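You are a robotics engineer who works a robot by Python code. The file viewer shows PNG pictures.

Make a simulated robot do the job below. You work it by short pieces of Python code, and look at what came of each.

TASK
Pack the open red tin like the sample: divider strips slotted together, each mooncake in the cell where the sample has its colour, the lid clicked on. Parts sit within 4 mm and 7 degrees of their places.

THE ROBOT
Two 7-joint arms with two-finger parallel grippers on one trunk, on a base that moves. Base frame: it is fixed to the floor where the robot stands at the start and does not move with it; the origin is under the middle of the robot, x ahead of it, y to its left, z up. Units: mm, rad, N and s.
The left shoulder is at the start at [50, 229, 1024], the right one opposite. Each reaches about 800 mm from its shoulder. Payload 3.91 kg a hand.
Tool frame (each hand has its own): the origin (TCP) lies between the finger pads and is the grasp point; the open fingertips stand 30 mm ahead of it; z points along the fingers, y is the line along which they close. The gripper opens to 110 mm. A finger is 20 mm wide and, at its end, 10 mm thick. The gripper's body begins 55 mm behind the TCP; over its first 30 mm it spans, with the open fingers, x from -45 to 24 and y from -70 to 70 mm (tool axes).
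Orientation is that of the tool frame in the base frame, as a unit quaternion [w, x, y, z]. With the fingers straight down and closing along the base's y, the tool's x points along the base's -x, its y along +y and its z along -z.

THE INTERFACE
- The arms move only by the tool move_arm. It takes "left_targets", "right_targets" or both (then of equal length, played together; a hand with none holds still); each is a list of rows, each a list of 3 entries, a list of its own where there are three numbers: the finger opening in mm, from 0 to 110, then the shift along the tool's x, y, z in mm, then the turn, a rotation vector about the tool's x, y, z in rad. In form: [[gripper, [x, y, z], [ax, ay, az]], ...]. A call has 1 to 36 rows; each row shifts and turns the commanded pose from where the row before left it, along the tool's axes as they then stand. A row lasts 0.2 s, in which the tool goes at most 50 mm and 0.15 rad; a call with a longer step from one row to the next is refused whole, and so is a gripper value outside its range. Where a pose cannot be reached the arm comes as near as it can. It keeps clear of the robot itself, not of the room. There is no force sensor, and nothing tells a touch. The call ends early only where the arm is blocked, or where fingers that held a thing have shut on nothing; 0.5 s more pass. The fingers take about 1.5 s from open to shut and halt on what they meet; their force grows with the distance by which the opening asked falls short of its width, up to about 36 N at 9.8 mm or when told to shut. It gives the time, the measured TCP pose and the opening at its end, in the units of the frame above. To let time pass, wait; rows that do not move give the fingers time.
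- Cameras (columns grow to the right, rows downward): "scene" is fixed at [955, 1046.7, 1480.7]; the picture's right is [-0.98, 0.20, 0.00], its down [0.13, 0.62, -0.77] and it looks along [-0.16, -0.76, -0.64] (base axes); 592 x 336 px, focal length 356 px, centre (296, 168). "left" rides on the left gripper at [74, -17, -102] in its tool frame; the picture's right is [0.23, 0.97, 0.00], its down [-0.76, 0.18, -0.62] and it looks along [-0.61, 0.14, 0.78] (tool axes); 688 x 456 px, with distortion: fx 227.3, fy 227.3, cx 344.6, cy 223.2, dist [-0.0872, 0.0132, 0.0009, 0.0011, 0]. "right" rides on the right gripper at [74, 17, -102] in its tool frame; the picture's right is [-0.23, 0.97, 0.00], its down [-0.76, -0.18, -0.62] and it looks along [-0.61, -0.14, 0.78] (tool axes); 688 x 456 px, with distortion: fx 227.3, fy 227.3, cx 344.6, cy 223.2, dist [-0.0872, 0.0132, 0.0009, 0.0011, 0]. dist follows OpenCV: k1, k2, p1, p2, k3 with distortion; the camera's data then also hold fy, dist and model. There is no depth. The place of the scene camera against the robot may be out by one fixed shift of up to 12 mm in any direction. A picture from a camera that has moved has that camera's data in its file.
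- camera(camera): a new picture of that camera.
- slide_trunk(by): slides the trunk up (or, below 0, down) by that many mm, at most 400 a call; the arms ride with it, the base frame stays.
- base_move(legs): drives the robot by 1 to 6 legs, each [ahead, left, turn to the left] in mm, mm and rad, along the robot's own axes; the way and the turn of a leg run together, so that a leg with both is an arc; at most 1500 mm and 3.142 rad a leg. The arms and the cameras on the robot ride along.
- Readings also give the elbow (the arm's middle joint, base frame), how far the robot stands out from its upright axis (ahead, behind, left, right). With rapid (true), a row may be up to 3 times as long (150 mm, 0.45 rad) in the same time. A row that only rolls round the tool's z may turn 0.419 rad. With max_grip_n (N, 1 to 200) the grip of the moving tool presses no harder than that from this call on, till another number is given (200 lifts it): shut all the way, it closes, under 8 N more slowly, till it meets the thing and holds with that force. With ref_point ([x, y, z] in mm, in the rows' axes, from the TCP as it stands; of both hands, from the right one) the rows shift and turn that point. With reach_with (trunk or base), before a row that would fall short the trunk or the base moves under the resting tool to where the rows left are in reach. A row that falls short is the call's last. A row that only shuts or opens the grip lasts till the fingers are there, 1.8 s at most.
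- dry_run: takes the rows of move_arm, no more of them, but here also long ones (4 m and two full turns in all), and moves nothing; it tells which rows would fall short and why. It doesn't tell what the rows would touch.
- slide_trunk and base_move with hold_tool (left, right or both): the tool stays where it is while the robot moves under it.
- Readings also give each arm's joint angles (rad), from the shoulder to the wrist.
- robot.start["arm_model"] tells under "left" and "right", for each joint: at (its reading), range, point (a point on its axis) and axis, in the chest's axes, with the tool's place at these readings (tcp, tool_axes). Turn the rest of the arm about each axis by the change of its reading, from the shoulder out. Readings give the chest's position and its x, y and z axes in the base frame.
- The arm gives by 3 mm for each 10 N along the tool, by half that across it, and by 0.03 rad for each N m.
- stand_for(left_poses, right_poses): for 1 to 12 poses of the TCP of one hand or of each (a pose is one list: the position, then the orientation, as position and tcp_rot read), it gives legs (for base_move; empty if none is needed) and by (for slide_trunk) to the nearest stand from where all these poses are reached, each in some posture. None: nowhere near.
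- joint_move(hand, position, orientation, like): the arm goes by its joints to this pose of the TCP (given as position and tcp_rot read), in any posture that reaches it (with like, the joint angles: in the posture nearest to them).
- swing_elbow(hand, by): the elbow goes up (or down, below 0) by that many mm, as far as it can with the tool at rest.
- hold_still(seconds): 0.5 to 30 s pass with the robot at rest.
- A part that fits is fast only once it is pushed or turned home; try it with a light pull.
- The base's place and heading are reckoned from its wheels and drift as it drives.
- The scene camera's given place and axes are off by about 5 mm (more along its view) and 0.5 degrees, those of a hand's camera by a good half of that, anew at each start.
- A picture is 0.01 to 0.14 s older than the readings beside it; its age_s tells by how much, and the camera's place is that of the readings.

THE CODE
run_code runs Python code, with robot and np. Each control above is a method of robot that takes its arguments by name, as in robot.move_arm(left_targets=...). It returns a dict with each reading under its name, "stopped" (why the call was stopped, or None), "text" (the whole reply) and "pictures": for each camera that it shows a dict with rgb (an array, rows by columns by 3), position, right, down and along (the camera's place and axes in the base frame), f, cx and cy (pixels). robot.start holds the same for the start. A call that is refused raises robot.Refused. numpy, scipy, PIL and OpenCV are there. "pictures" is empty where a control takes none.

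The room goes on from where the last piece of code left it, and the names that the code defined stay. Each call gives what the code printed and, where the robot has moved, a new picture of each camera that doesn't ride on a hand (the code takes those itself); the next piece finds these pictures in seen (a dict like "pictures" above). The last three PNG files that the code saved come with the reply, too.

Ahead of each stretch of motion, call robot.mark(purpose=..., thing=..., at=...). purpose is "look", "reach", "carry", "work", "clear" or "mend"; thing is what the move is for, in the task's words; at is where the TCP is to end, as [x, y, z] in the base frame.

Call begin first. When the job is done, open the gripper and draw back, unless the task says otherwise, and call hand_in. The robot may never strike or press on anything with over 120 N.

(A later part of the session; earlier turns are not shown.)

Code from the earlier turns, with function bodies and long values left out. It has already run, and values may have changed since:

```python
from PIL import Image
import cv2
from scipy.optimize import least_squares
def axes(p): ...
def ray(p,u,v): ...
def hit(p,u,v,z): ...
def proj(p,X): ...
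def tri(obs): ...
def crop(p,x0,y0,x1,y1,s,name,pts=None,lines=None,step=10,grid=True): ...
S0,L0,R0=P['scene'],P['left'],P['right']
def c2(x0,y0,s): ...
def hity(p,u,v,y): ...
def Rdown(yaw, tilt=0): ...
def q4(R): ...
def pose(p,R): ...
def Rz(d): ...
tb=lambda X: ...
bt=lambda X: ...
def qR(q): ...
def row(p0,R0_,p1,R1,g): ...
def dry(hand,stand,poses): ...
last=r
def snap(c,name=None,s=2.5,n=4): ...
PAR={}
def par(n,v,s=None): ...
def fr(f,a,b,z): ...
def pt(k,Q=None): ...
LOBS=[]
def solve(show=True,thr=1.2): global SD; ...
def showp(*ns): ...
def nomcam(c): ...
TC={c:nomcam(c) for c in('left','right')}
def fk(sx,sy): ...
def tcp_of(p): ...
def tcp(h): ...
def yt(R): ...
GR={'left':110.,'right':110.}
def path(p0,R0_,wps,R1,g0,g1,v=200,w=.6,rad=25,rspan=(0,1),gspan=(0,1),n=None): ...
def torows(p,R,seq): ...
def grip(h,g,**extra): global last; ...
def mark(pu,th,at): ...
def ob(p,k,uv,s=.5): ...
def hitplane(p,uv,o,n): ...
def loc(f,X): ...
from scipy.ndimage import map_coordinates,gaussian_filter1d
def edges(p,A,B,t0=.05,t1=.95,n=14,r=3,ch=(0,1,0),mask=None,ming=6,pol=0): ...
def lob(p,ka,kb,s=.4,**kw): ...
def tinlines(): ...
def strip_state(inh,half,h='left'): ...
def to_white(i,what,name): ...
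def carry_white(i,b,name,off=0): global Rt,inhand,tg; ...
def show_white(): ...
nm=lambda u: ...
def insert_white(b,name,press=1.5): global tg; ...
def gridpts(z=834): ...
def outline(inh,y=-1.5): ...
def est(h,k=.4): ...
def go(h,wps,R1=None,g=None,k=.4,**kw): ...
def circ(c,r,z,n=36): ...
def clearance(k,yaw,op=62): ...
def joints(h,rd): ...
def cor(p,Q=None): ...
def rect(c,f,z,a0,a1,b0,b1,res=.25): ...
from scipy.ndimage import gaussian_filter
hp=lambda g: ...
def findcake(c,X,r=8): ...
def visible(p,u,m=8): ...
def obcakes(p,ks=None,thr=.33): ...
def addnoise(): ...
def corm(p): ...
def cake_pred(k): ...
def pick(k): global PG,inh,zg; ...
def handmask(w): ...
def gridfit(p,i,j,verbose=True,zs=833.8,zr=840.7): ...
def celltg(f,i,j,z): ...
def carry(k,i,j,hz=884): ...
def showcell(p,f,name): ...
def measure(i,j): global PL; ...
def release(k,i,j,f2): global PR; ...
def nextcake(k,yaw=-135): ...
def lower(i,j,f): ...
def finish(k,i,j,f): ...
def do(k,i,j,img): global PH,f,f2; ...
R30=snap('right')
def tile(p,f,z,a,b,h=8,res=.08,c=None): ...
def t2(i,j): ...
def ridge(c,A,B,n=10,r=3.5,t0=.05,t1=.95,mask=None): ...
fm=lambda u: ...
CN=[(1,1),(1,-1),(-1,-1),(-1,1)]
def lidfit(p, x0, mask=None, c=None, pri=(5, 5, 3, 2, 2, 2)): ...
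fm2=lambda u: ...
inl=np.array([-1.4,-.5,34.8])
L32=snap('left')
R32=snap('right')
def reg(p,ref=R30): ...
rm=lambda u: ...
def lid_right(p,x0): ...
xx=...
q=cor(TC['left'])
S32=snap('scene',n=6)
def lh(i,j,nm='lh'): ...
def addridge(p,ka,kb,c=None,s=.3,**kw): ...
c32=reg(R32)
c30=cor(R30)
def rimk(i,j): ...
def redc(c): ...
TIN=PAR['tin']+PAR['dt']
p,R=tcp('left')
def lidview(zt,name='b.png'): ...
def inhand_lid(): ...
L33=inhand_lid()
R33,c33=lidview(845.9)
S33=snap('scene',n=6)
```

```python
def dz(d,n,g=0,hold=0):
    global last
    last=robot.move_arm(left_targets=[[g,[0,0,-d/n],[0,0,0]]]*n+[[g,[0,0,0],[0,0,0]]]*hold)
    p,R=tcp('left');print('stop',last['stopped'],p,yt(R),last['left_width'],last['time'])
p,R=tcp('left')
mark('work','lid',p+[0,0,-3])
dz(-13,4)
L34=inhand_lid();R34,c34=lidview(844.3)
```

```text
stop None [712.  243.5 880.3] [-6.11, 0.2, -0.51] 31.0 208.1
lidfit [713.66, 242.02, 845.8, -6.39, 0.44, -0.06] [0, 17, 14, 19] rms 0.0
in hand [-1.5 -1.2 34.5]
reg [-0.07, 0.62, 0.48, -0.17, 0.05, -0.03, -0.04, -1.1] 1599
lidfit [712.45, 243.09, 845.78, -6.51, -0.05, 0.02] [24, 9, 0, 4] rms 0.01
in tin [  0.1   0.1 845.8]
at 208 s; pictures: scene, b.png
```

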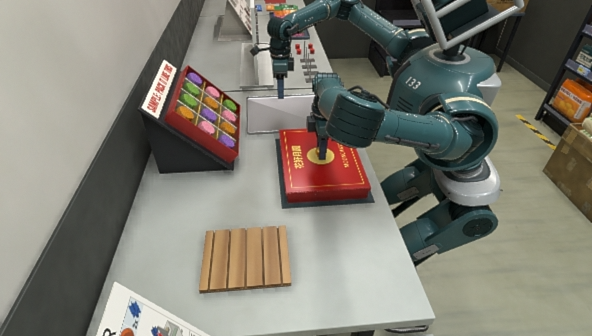

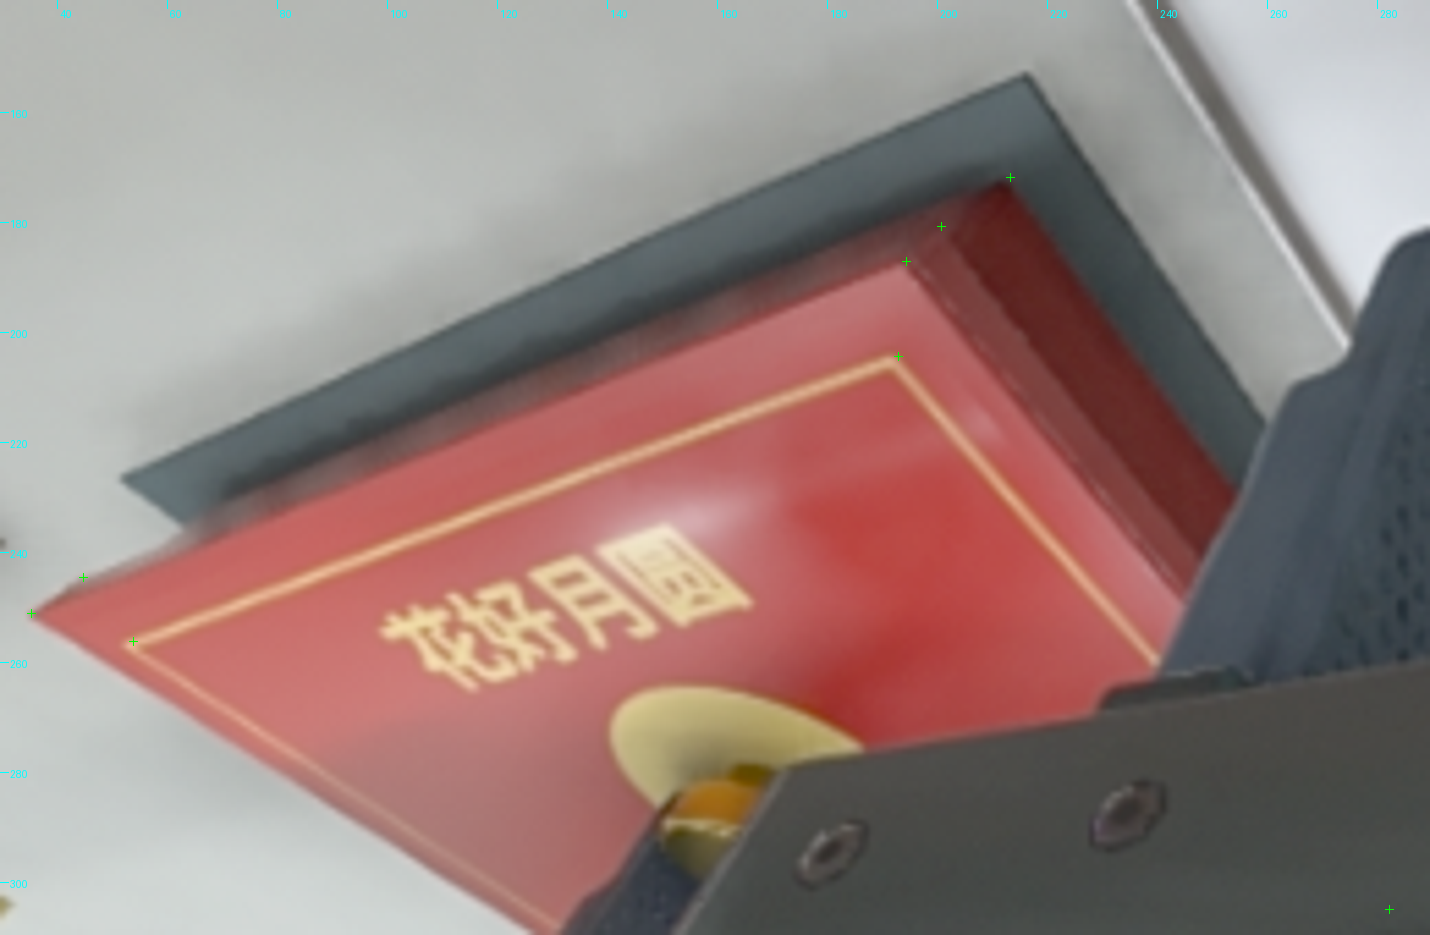

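```python
p,R=tcp('left')
mark('work','lid',p+[0,0,2])
dz(6,2)
if tcp('left')[0][2]<882.2: dz(10,4)
L35=inhand_lid();R35,c35=lidview(845.8)
def tinbottom(c):
    im=c['rgb'].astype(float);g=im[...,0]-im[...,1];out=[]
    for a in(95,75,55,35,15):
        z=np.arange(792,818,.1);v=0
        for da in np.arange(-6,6.1,1):
            uv=proj(c,[fr(TIN,a+da,-142.8,t) for t in z]);v=v+map_coordinates(g,[uv[:,1],uv[:,0]],order=1)
        out.append(z[gaussian_filter1d(v,12,order=1).argmax()])
    return np.array(out)
print(tinbottom(c33),tinbottom(c34),tinbottom(c35))
```

```text
stop None [712.7 242.5 880.2] [-6.24, 0.11, -0.34] 31.0 208.7
stop None [712.2 242.1 880.4] [-6.07, 0.06, 0.03] 31.0 209.7
lidfit [713.58, 240.72, 845.96, -6.35, 0.59, 0.07] [0, 17, 14, 19] rms 0.01
in hand [-1.5 -1.2 34.5]
reg [0.28, 0.27, 1.17, -0.23, 0.0, -0.08, -0.02, -1.39] 1599
lidfit [713.77, 243.01, 849.92, -7.07, 1.54, -0.14] [23, 9, 0, 17] rms 0.07
in tin [  1.5   0.1 849.9]
[802.7 802.5 802.5 802.6 801.4] [802.6 802.7 802.5 802.6 801.4] [802.6 802.5 802.4 802.6 800.5]
at 210 s; pictures: scene, b.png
```

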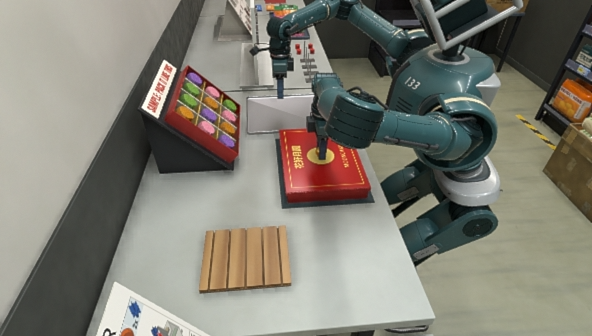

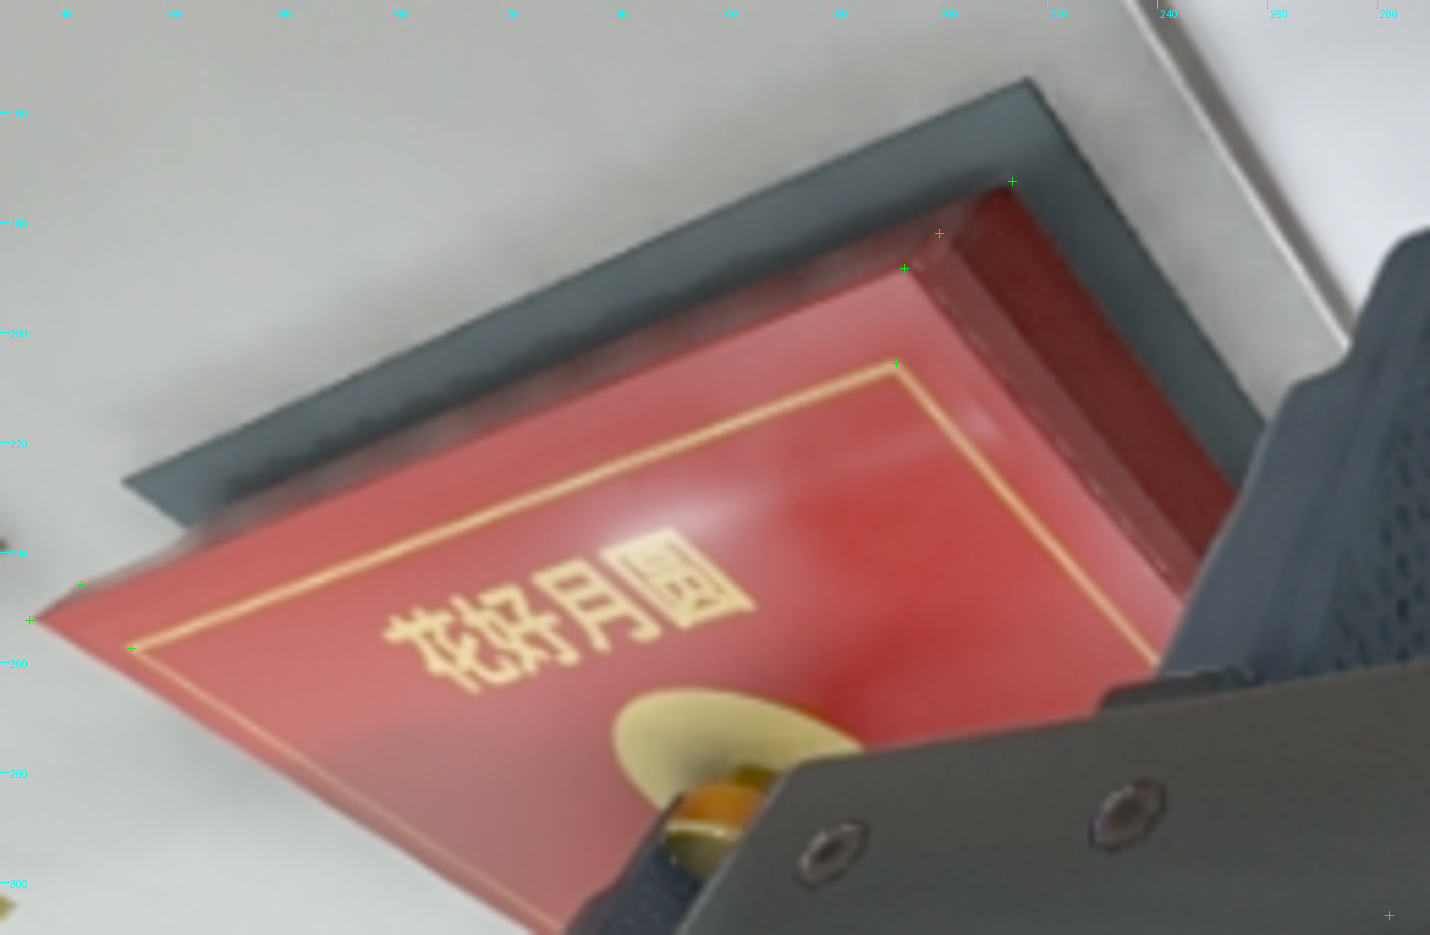

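```python
rm0=rm;rm=lambda u:rm0(u) and not(u[0]<150 and u[1]>256)
def lidz(p,c): return lidfit(p,[*TIN[:2],845.8,TIN[2],0,0],rm,c=c,pri=(.2,.2,5,.1,.3,.3))
lidz(R34,c34);lidz(R35,c35)
dz(2,2)
L36=inhand_lid();R36,c36=lidview(845.8);print(tinbottom(c36))
```

```text
lidfit [712.42, 243.07, 845.74, -6.5, -0.08, 0.04] [24, 9, 0, 0] rms 0.02
lidfit [712.3, 243.05, 845.98, -6.57, -0.04, -0.05] [23, 9, 0, 0] rms 0.02
stop None [713.5 241.8 883.4] [-6.11, 0.0, 0.03] 31.0 210.4
lidfit [714.93, 240.74, 848.91, -6.39, 0.54, 0.06] [0, 17, 14, 19] rms 0.0
in hand [-1.5 -0.9 34.4]
reg [0.46, 0.44, 1.36, -0.25, 0.02, -0.06, -0.05, -1.49] 1599
lidfit [713.16, 243.13, 850.37, -6.49, -0.17, 0.0] [22, 8, 0, 0] rms 0.01
in tin [  0.8   0.2 850.4]
[802.7 802.6 802.8 802.7 800.3]
at 210 s; pictures: scene, b.png
```

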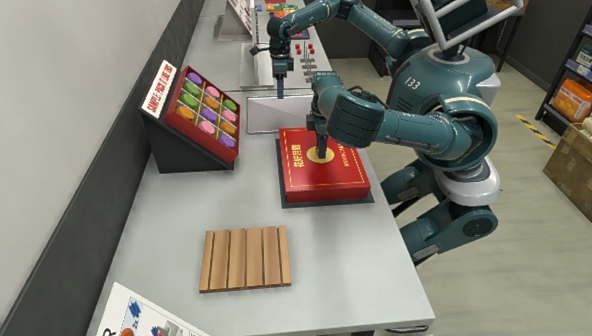

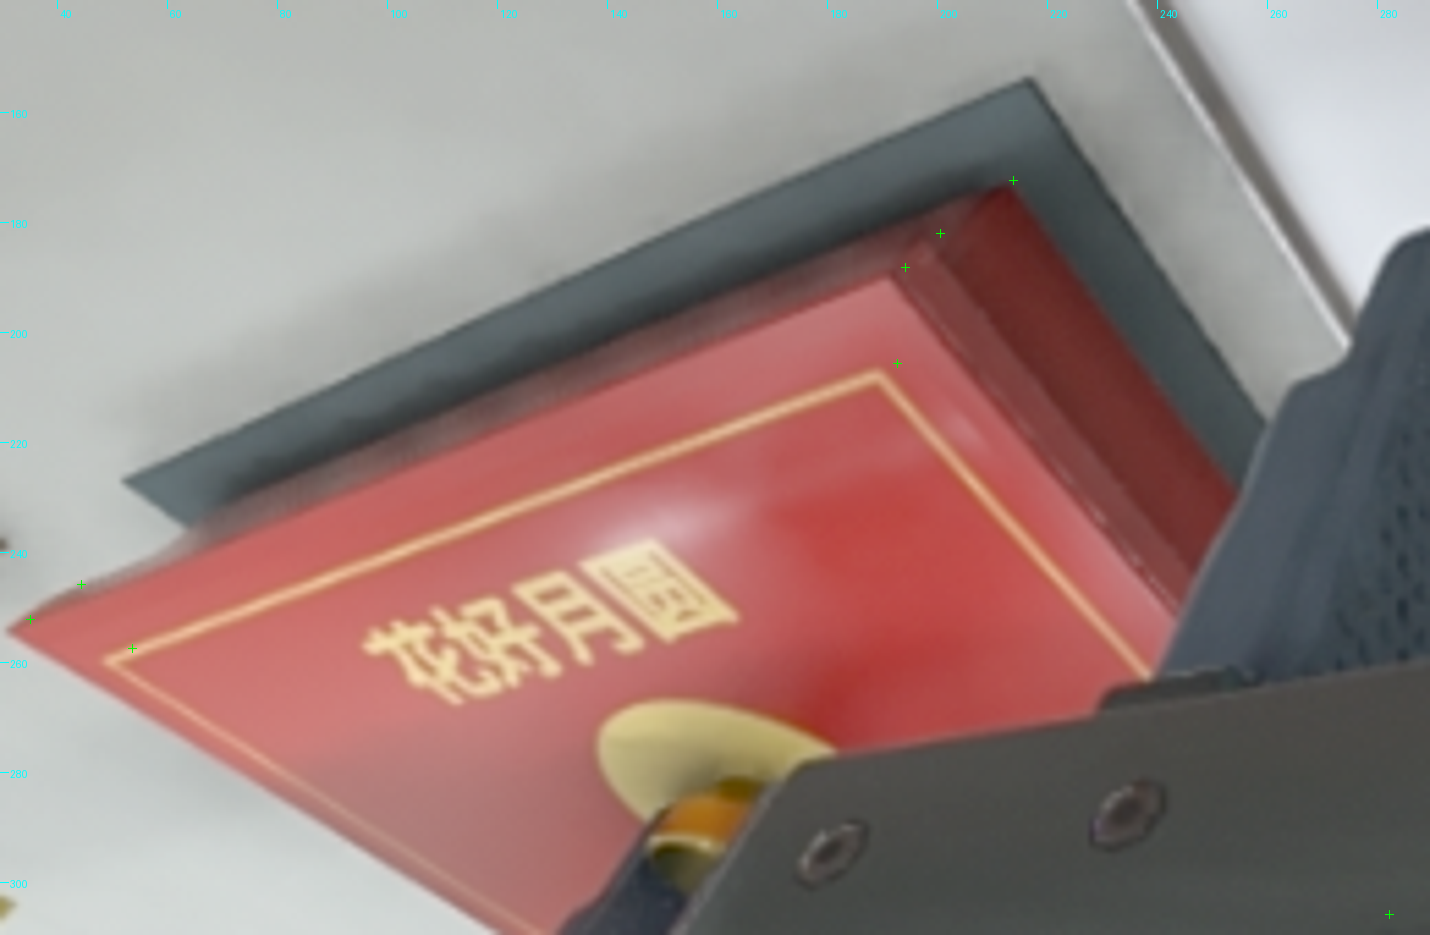

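```python
p,R=tcp('left')
mark('mend','lid',p+[0,0,19])
dz(19,3)
R37,c37=lidview(869.5);print(tinbottom(c37));L37=inhand_lid()
```

```text
stop None [714.  241.9 904. ] [-6.12, 0.08, -0.15] 31.0 211.3
reg [0.63, 0.42, 0.88, -0.24, 0.05, -0.07, -0.01, 0.41] 1599
lidfit [713.25, 243.12, 869.08, -6.5, -0.16, 0.01] [16, 6, 0, 0] rms 0.05
in tin [  0.9   0.2 869.1]
[802.6 802.7 802.5 802.7 800.8]
lidfit [715.53, 240.6, 869.51, -6.4, 0.51, -0.12] [0, 17, 14, 19] rms 0.01
in hand [-1.5 -1.  34.5]
at 211 s; pictures: scene, b.png
```

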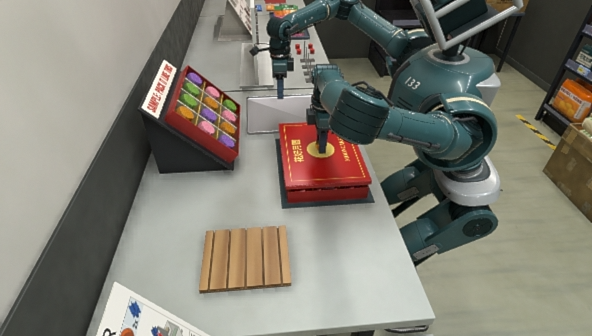

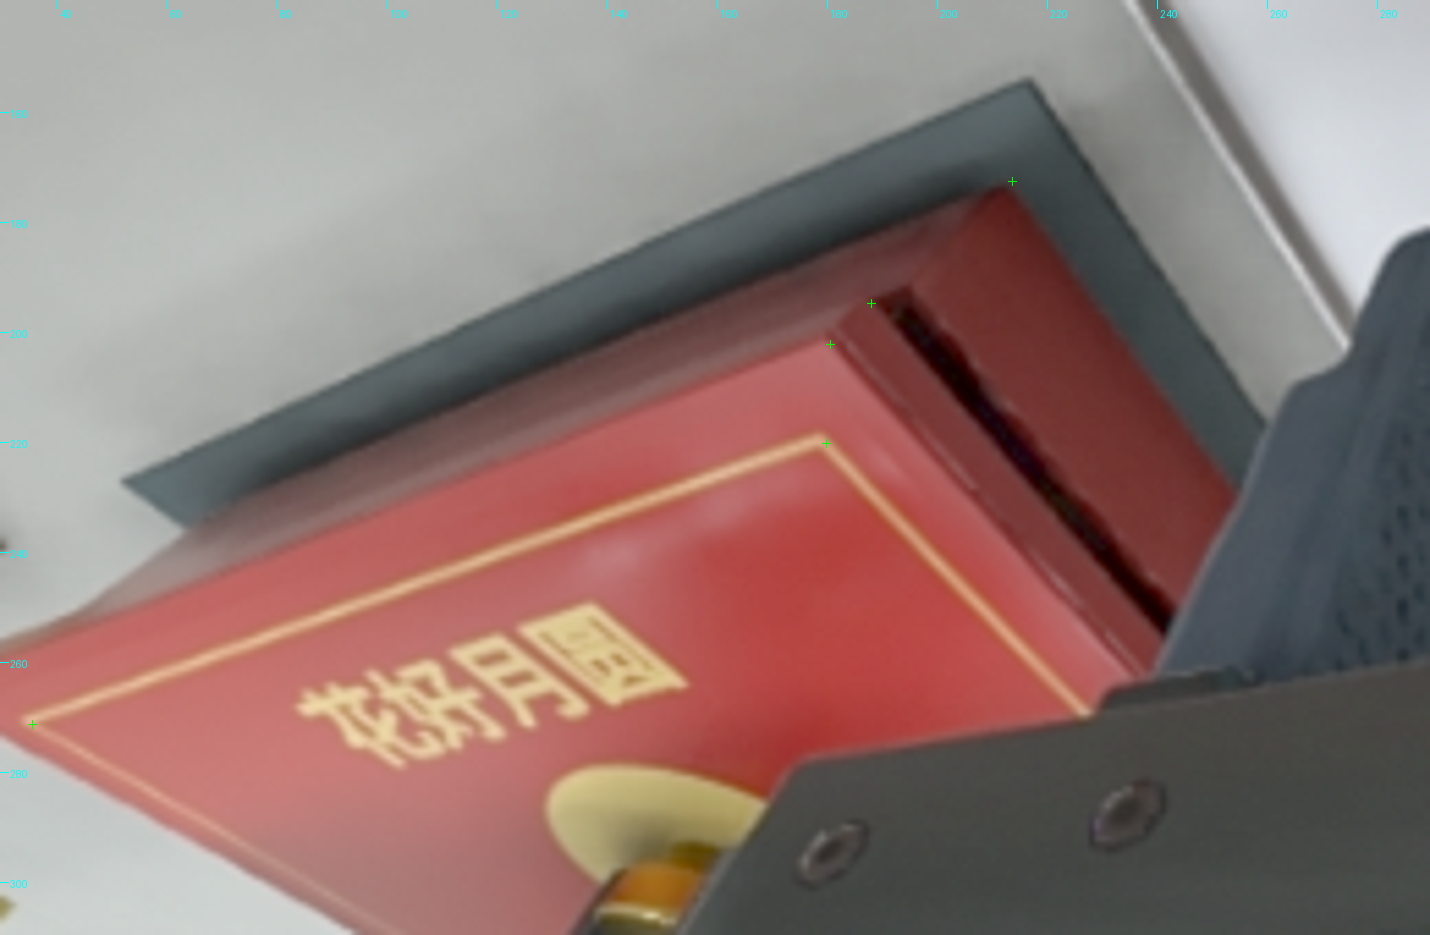

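```python
mark('work','lid',[712.3,242.8,880.3])
last=robot.move_arm(left_targets=[[0,[1.0,0,4],[0,0,0]]]+[[0,[0,0,5],[0,0,0]]]*4);print(last['stopped'],tcp('left')[0],yt(tcp('left')[1]))
R38,c38=lidview(846.5,'a.png');x=lidz(R38,c38)
assert x[2]<848.5 and abs(x[4])<.6 and abs(x[5])<.6
dz(-13,4,hold=1)
R39,c39=lidview(845.8);L39=inhand_lid();print(tinbottom(c39))
```

```text
None [712.6 243.5 880. ] [-6.1, 0.08, -0.17]
reg [0.42, 0.33, 0.88, -0.24, 0.01, -0.07, 0.02, -0.36] 1599
lidfit [712.57, 243.1, 847.0, -6.52, -0.12, -0.03] [23, 9, 0, 0] rms 0.0
in tin [  0.3   0.1 847. ]
lidfit [712.48, 243.08, 846.85, -6.5, -0.19, -0.02] [23, 9, 0, 0] rms 0.01
stop None [711.9 242.8 879.6] [-6.13, 0.08, -0.65] 31.0 213.6
reg [-0.39, 0.96, 1.26, -0.25, 0.01, -0.05, -0.01, -2.11] 1599
lidfit [712.48, 243.08, 845.95, -6.54, -0.1, 0.03] [24, 9, 0, 0] rms 0.01
in tin [  0.2   0.1 845.9]
lidfit [713.61, 241.47, 845.21, -6.43, 0.54, -0.05] [0, 17, 14, 19] rms 0.0
in hand [-1.4 -1.1 34.4]
[802.7 802.8 802.7 802.6 801.3]
at 214 s; pictures: scene, a.png, b.png
```

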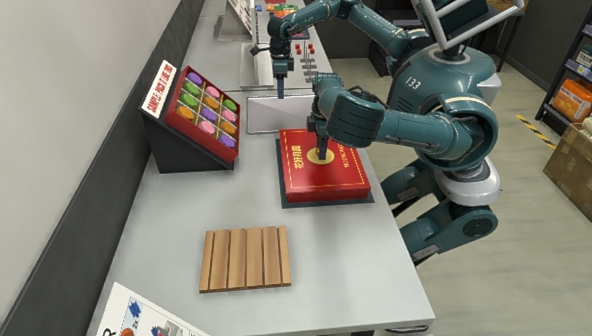

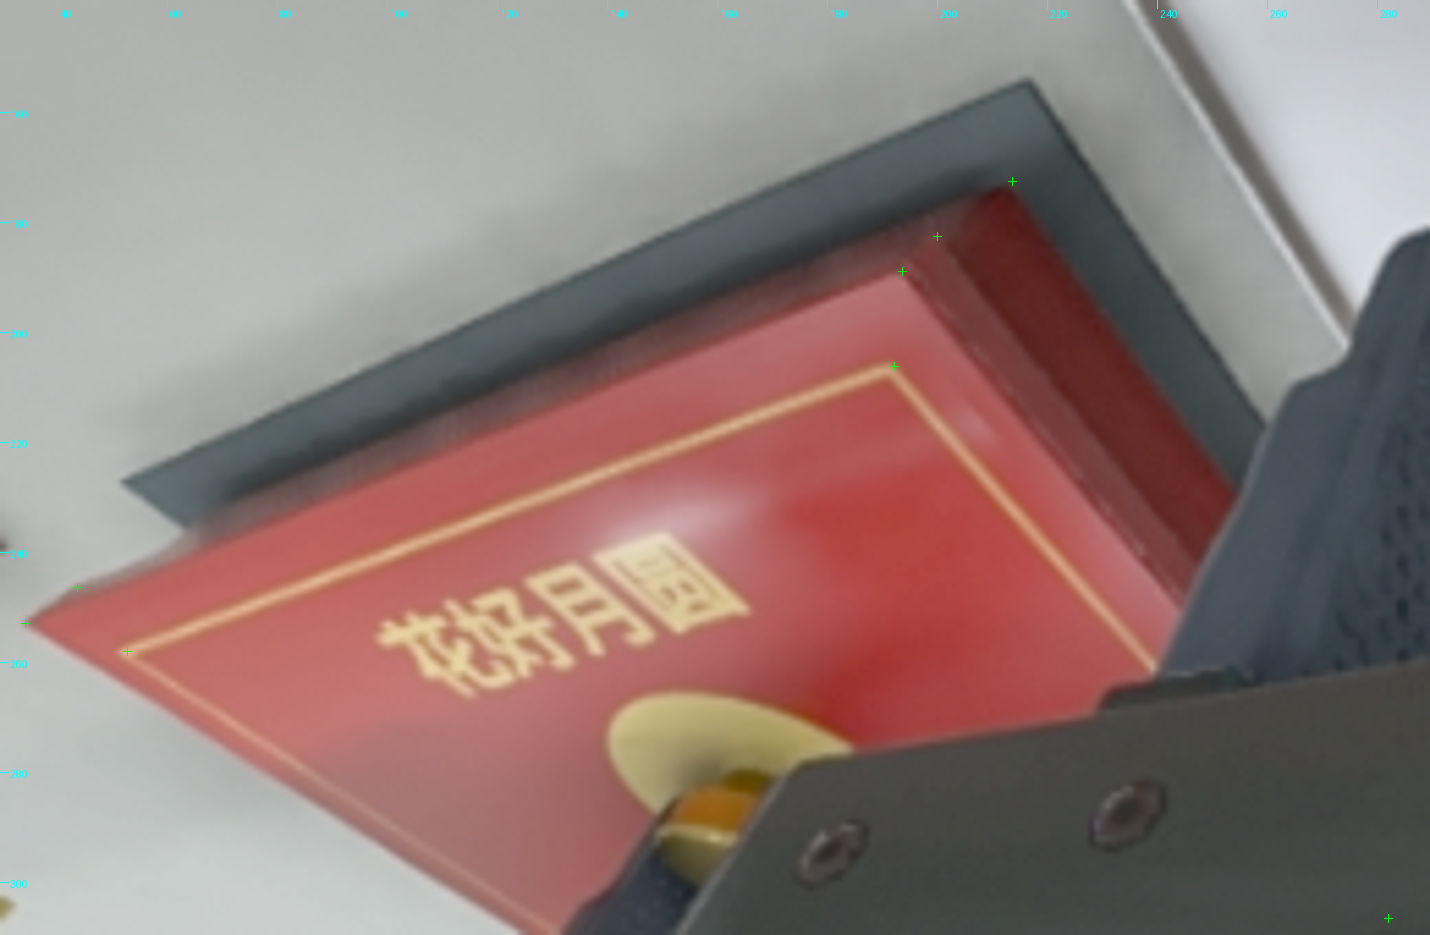

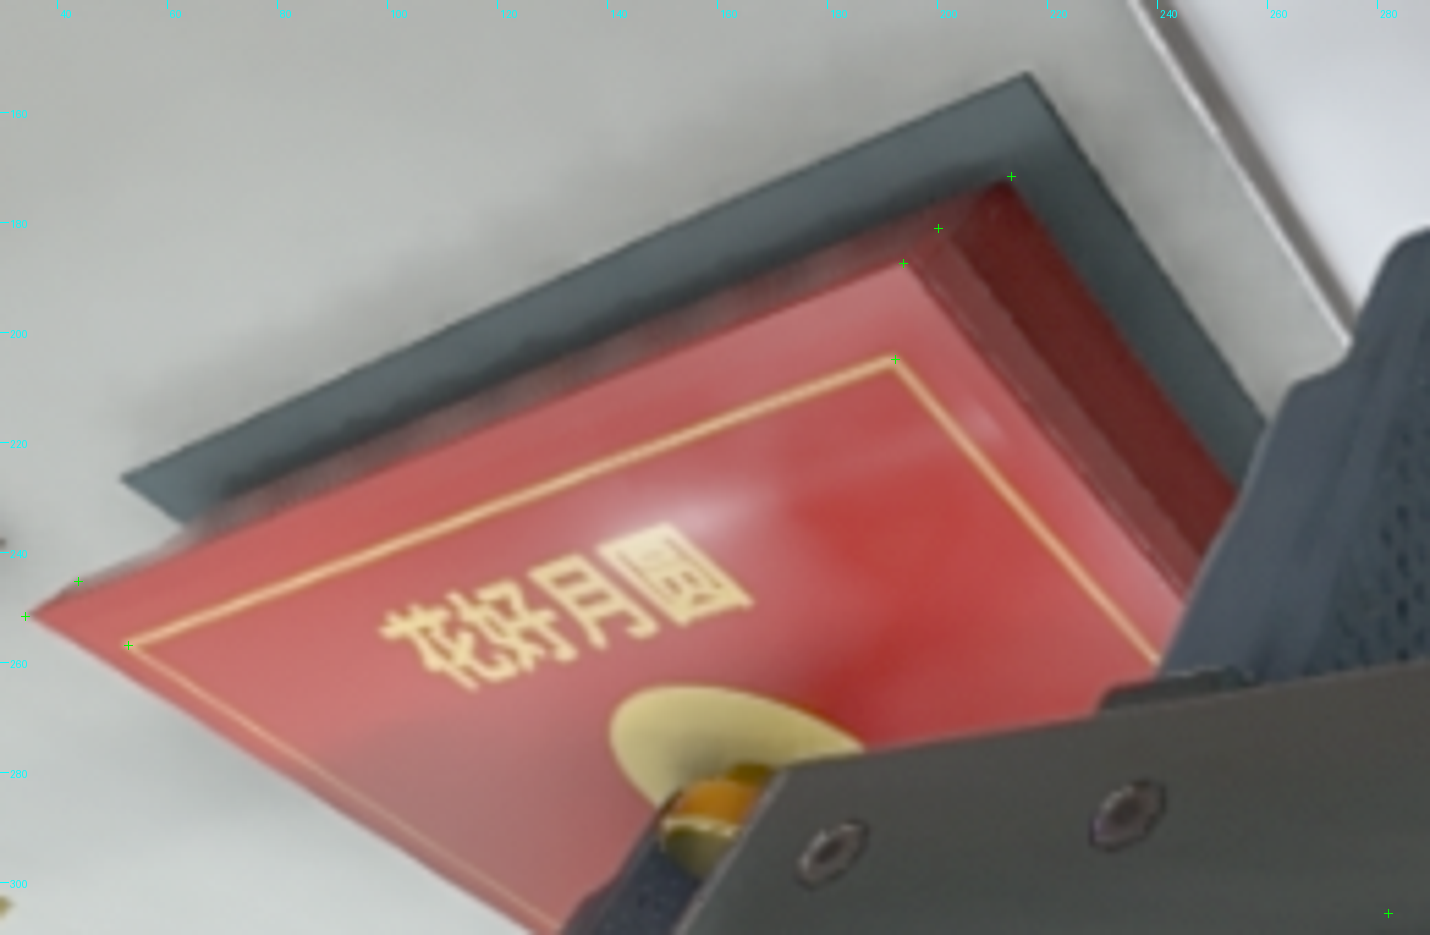

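```python
last=robot.move_arm(left_targets=[[0,[0,0,-d],[0,0,0]] for d in(4,4,3.5,2,1.2,.8)]);print(last['stopped'],tcp('left')[0],yt(tcp('left')[1]))
R40,c40=lidview(845.8);L40=inhand_lid();print(tinbottom(c40))
```

```text
None [712.  242.9 879.1] [-6.13, 0.01, -0.1]
reg [0.52, 0.09, 1.24, -0.23, 0.02, -0.09, -0.01, -1.73] 1599
lidfit [712.37, 243.06, 845.93, -6.56, -0.09, -0.03] [23, 9, 0, 0] rms 0.01
in tin [  0.1   0.  845.9]
lidfit [713.4, 241.66, 844.7, -6.43, 0.54, 0.05] [0, 17, 14, 19] rms 0.0
in hand [-1.5 -1.  34.4]
[802.6 802.6 802.5 802.6 800.5]
at 215 s; pictures: scene, b.png
```

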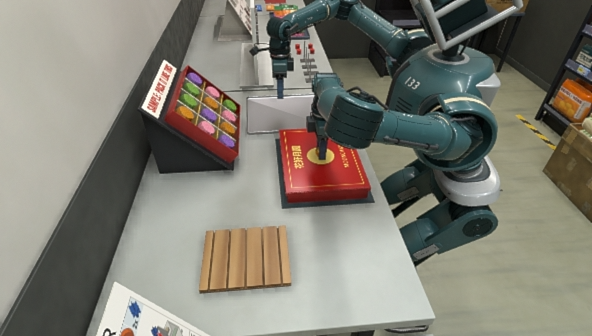

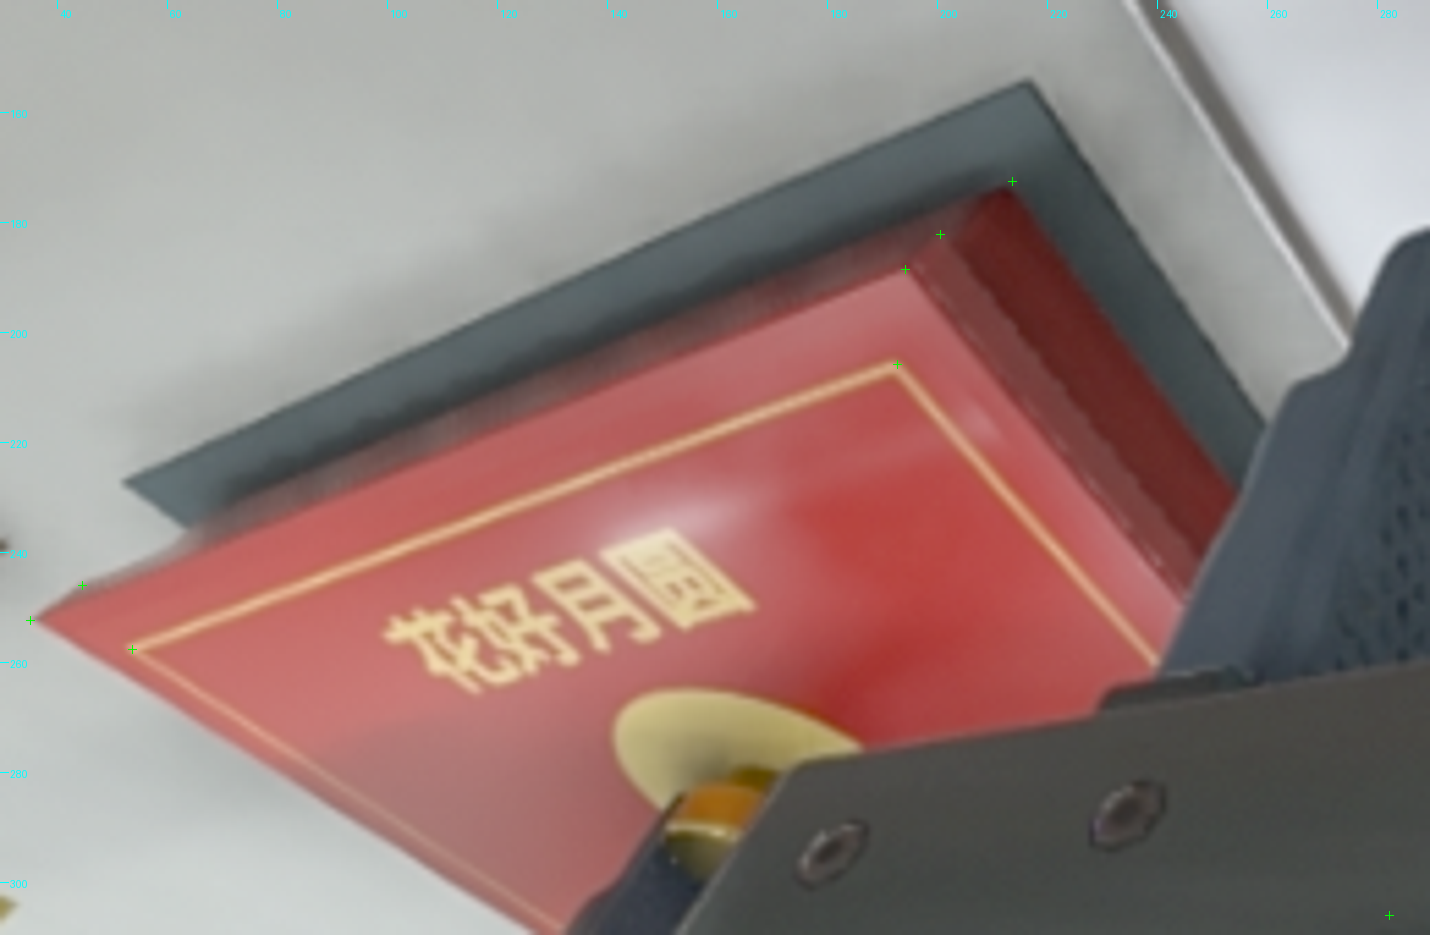

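```python
def shift(a,b,box):
    x0,y0,x1,y1=box;A=gaussian_filter(a['rgb'].astype(np.float32).mean(2),1)[y0:y1,x0:x1];B=gaussian_filter(b['rgb'].astype(np.float32).mean(2),1)[y0:y1,x0:x1]
    A=A-gaussian_filter(A,4);B=B-gaussian_filter(B,4)
    _,W=cv2.findTransformECC(A,B,np.eye(2,3,dtype=np.float32),cv2.MOTION_TRANSLATION,(3,100,1e-7),None,1);return np.round(W[:,2].astype(float),2).tolist()
for n,p in[('hover',R32),('low',R33),('press',R34),('pull3',R35),('popped',R36),('clear',R37),('low',R38),('press',R39),('pull2.5',R40)]:
    print(n,shift(R32,p,(170,5,270,150)),p['rd']['chest position'],p['rd']['chest axes'][2],p['rd']['left_joint angles'])
for n,p in[('hover',L32),('low',L33),('press',L34),('pull3',L35),('popped',L36),('clear',L37),('press',L39),('pull2.5',L40)]:
    print(n,shift(L32,p,(255,40,480,135)),shift(L32,p,(470,200,540,265)),shift(L32,p,(130,150,185,240)),'bg',shift(L32,p,(20,235,150,270)),shift(L32,p,(520,275,580,310)))
```

```text
hover [0.0, -0.0] [359.2, 255.3, 1023.5] [0.0001, 0.0, 1.0] [2.093, 0.543, -1.892, 2.131, -1.208, 1.316, -1.504]
low [-0.13, 0.06] [359.1, 255.4, 1023.6] [-0.0001, 0.0, 1.0] [2.059, 0.536, -1.915, 2.138, -1.255, 1.288, -1.489]
press [-0.46, -1.21] [359.5, 255.4, 1023.9] [-0.0019, 0.0006, 1.0] [2.053, 0.534, -1.916, 2.142, -1.267, 1.285, -1.482]
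pull3 [0.02, 0.05] [361.1, 255.7, 1023.7] [0.0003, -0.0001, 1.0] [2.053, 0.538, -1.911, 2.14, -1.258, 1.29, -1.487]
popped [0.32, 0.08] [361.1, 255.8, 1024.1] [0.0002, 0.0, 1.0] [2.058, 0.539, -1.904, 2.135, -1.248, 1.302, -1.492]
clear [0.04, 0.07] [360.9, 255.8, 1024.1] [-0.0001, 0.0, 1.0] [2.101, 0.543, -1.883, 2.122, -1.194, 1.326, -1.515]
low [-0.05, 0.11] [361.0, 255.9, 1024.1] [0.0, 0.0, 1.0] [2.058, 0.536, -1.915, 2.14, -1.257, 1.288, -1.489]
press [-0.12, -1.32] [359.1, 255.2, 1023.6] [-0.0018, 0.0006, 1.0] [2.053, 0.534, -1.916, 2.142, -1.269, 1.286, -1.482]
pull2.5 [0.15, 0.38] [359.9, 254.5, 1023.4] [0.0004, -0.0001, 1.0] [2.051, 0.538, -1.909, 2.142, -1.262, 1.292, -1.484]
hover [-0.0, -0.0] [0.0, -0.0] [-0.0, -0.0] bg [-0.0, -0.0] [-0.0, -0.0]
Traceback (most recent call last):
  File "code63", line 9, in <module>
    print(n,shift(L32,p,(255,40,480,135)),shift(L32,p,(470,200,540,265)),shift(L32,p,(130,150,185,240)),'bg',shift(L32,p,(20,235,150,270)),shift(L32,p,(520,275,580,310)))
                                                                                                                                           ~~~~~^^^^^^^^^^^^^^^^^^^^^^^^^
  File "code63", line 5, in shift
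    _,W=cv2.findTransformECC(A,B,np.eye(2,3,dtype=np.float32),cv2.MOTION_TRANSLATION,(3,100,1e-7),None,1);return np.round(W[:,2].astype(float),2).tolist()
        ~~~~~~~~~~~~~~~~~~~~^^^^^^^^^^^^^^^^^^^^^^^^^^^^^^^^^^^^^^^^^^^^^^^^^^^^^^^^^^^^^^^^^^^^^^^^^^^^^
cv2.error: OpenCV(4.12.0) /io/opencv/modules/video/src/ecc.cpp:589: error: (-7:Iterations do not converge) The algorithm stopped before its convergence. The correlation is going to be minimized. Images may be uncorrelated or non-overlapped in function 'findTransformECC'
at 215 s; pictures: none, as the robot has not moved
```

```python
p,R=tcp('left');tg=np.array([715,380,1000.])
mark('clear','lid',tg)
last=robot.move_arm(left_targets=[[0,[0,0,3.5],[0,0,0]],[60,[0,0,0],[0,0,0]]]);GR['left']=60;print(last['stopped'],last['left_width'])
assert last['left_width']>50
p,R=tcp('left')
go('left',[[p[0],p[1],950],tg],R,k=1,v=180,rad=35)
R41,c41=lidview(845.8);print(tinbottom(c41),last['left_width'],last['right_width'])
S41=snap('scene');Image.fromarray(np.hstack([S0['rgb'][:,90:440],S41['rgb'][:,90:440]])).resize((1750,840),Image.LANCZOS).save('a.png')
L41=snap('left','c.png',2.2)
```

```text
None 59.7
left 8 rows t 217.8 stop None tcp [716.5 380.3 998.6] err [ 1.5  0.3 -1.4] [-6.21, 0.18, -0.13] w 59.7 elb [664.1, 673.0, 1141.7] q [2.33, 1.037, -1.787, 2.231, -1.002, 1.688, -1.789]
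reg [0.35, 0.33, 1.05, -0.24, 0.03, -0.08, -0.03, -1.28] 1599
lidfit [712.36, 243.06, 846.03, -6.56, -0.08, -0.02] [23, 9, 0, 0] rms 0.01
in tin [  0.1   0.  846. ]
[802.7 802.9 802.7 802.7 801.5] 59.7 52.7
at 218 s; pictures: scene, b.png, a.png, c.png
```

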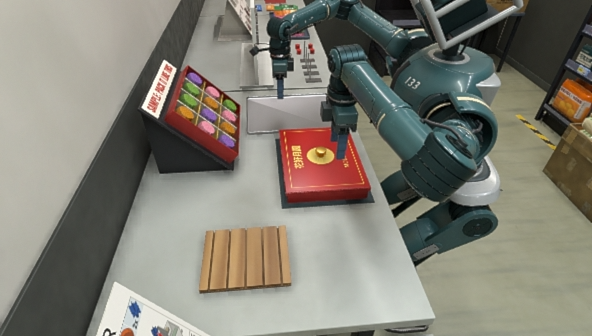

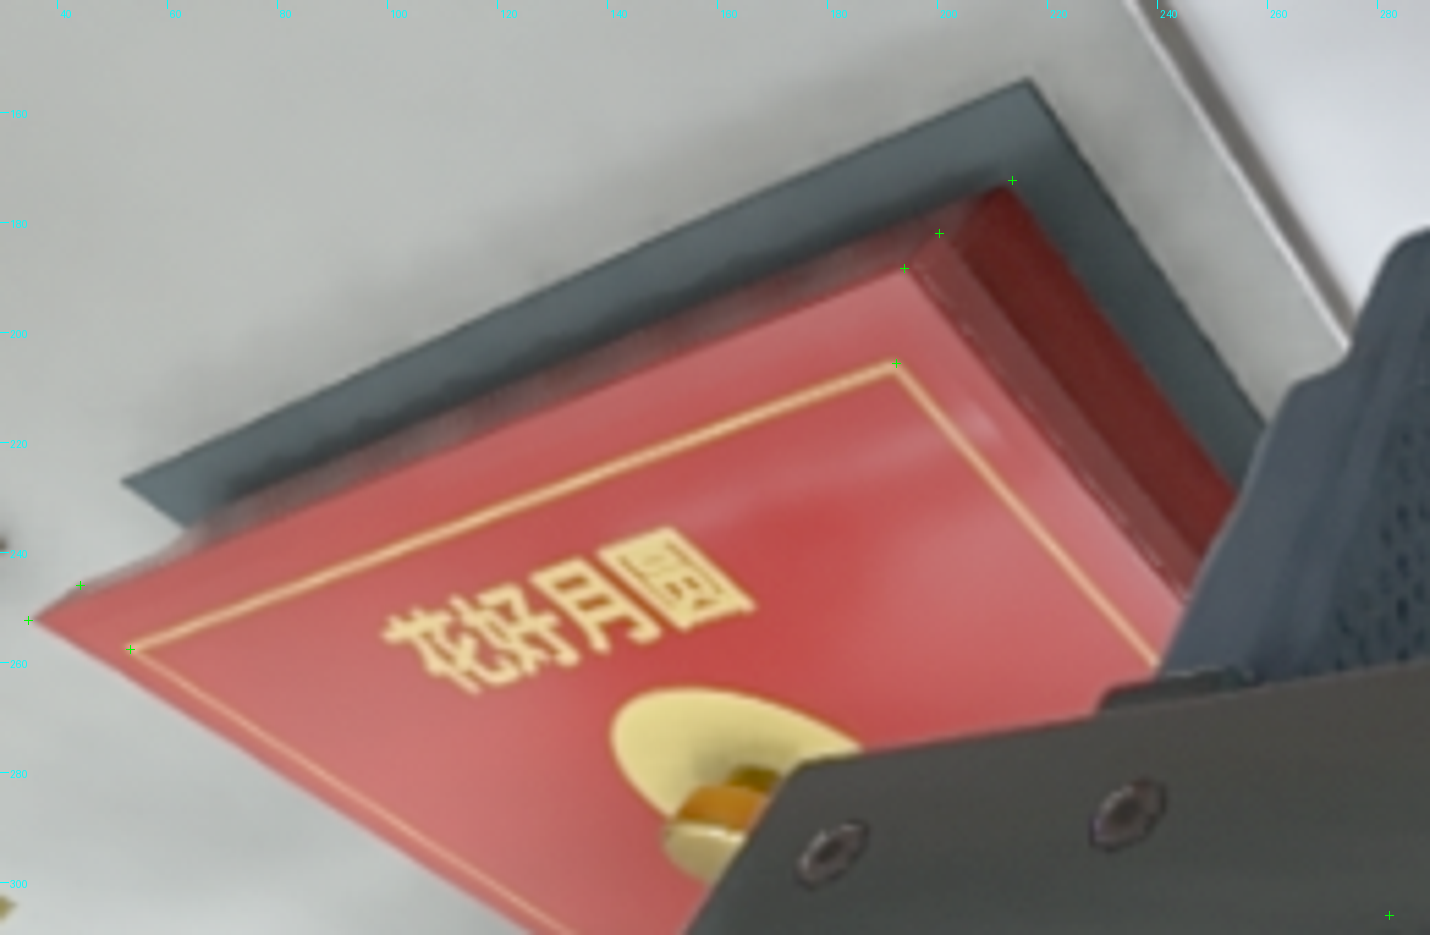

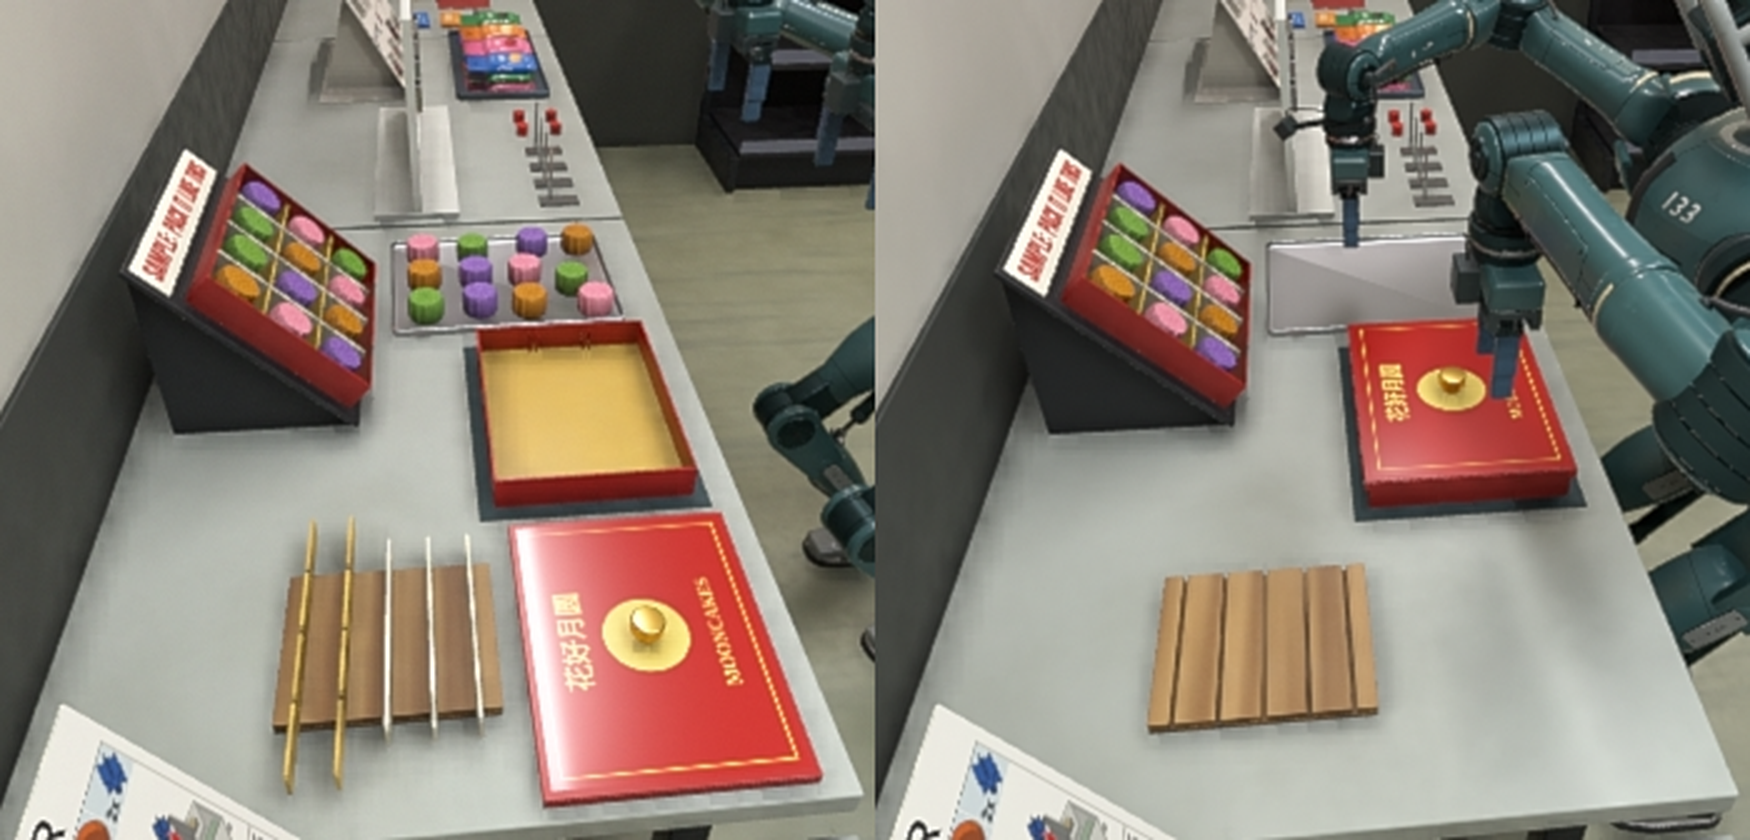

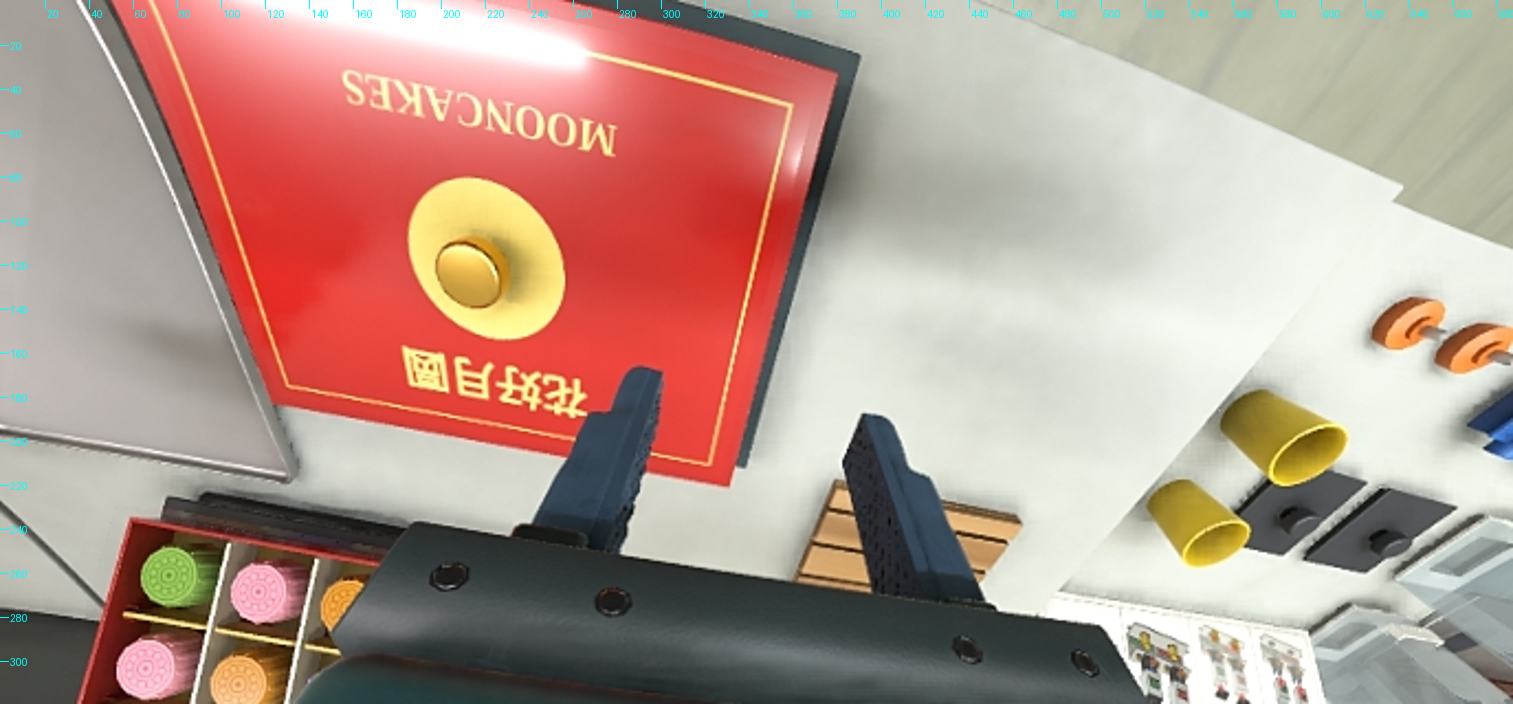

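Request:
hand_in()

```text
Handed in.
```

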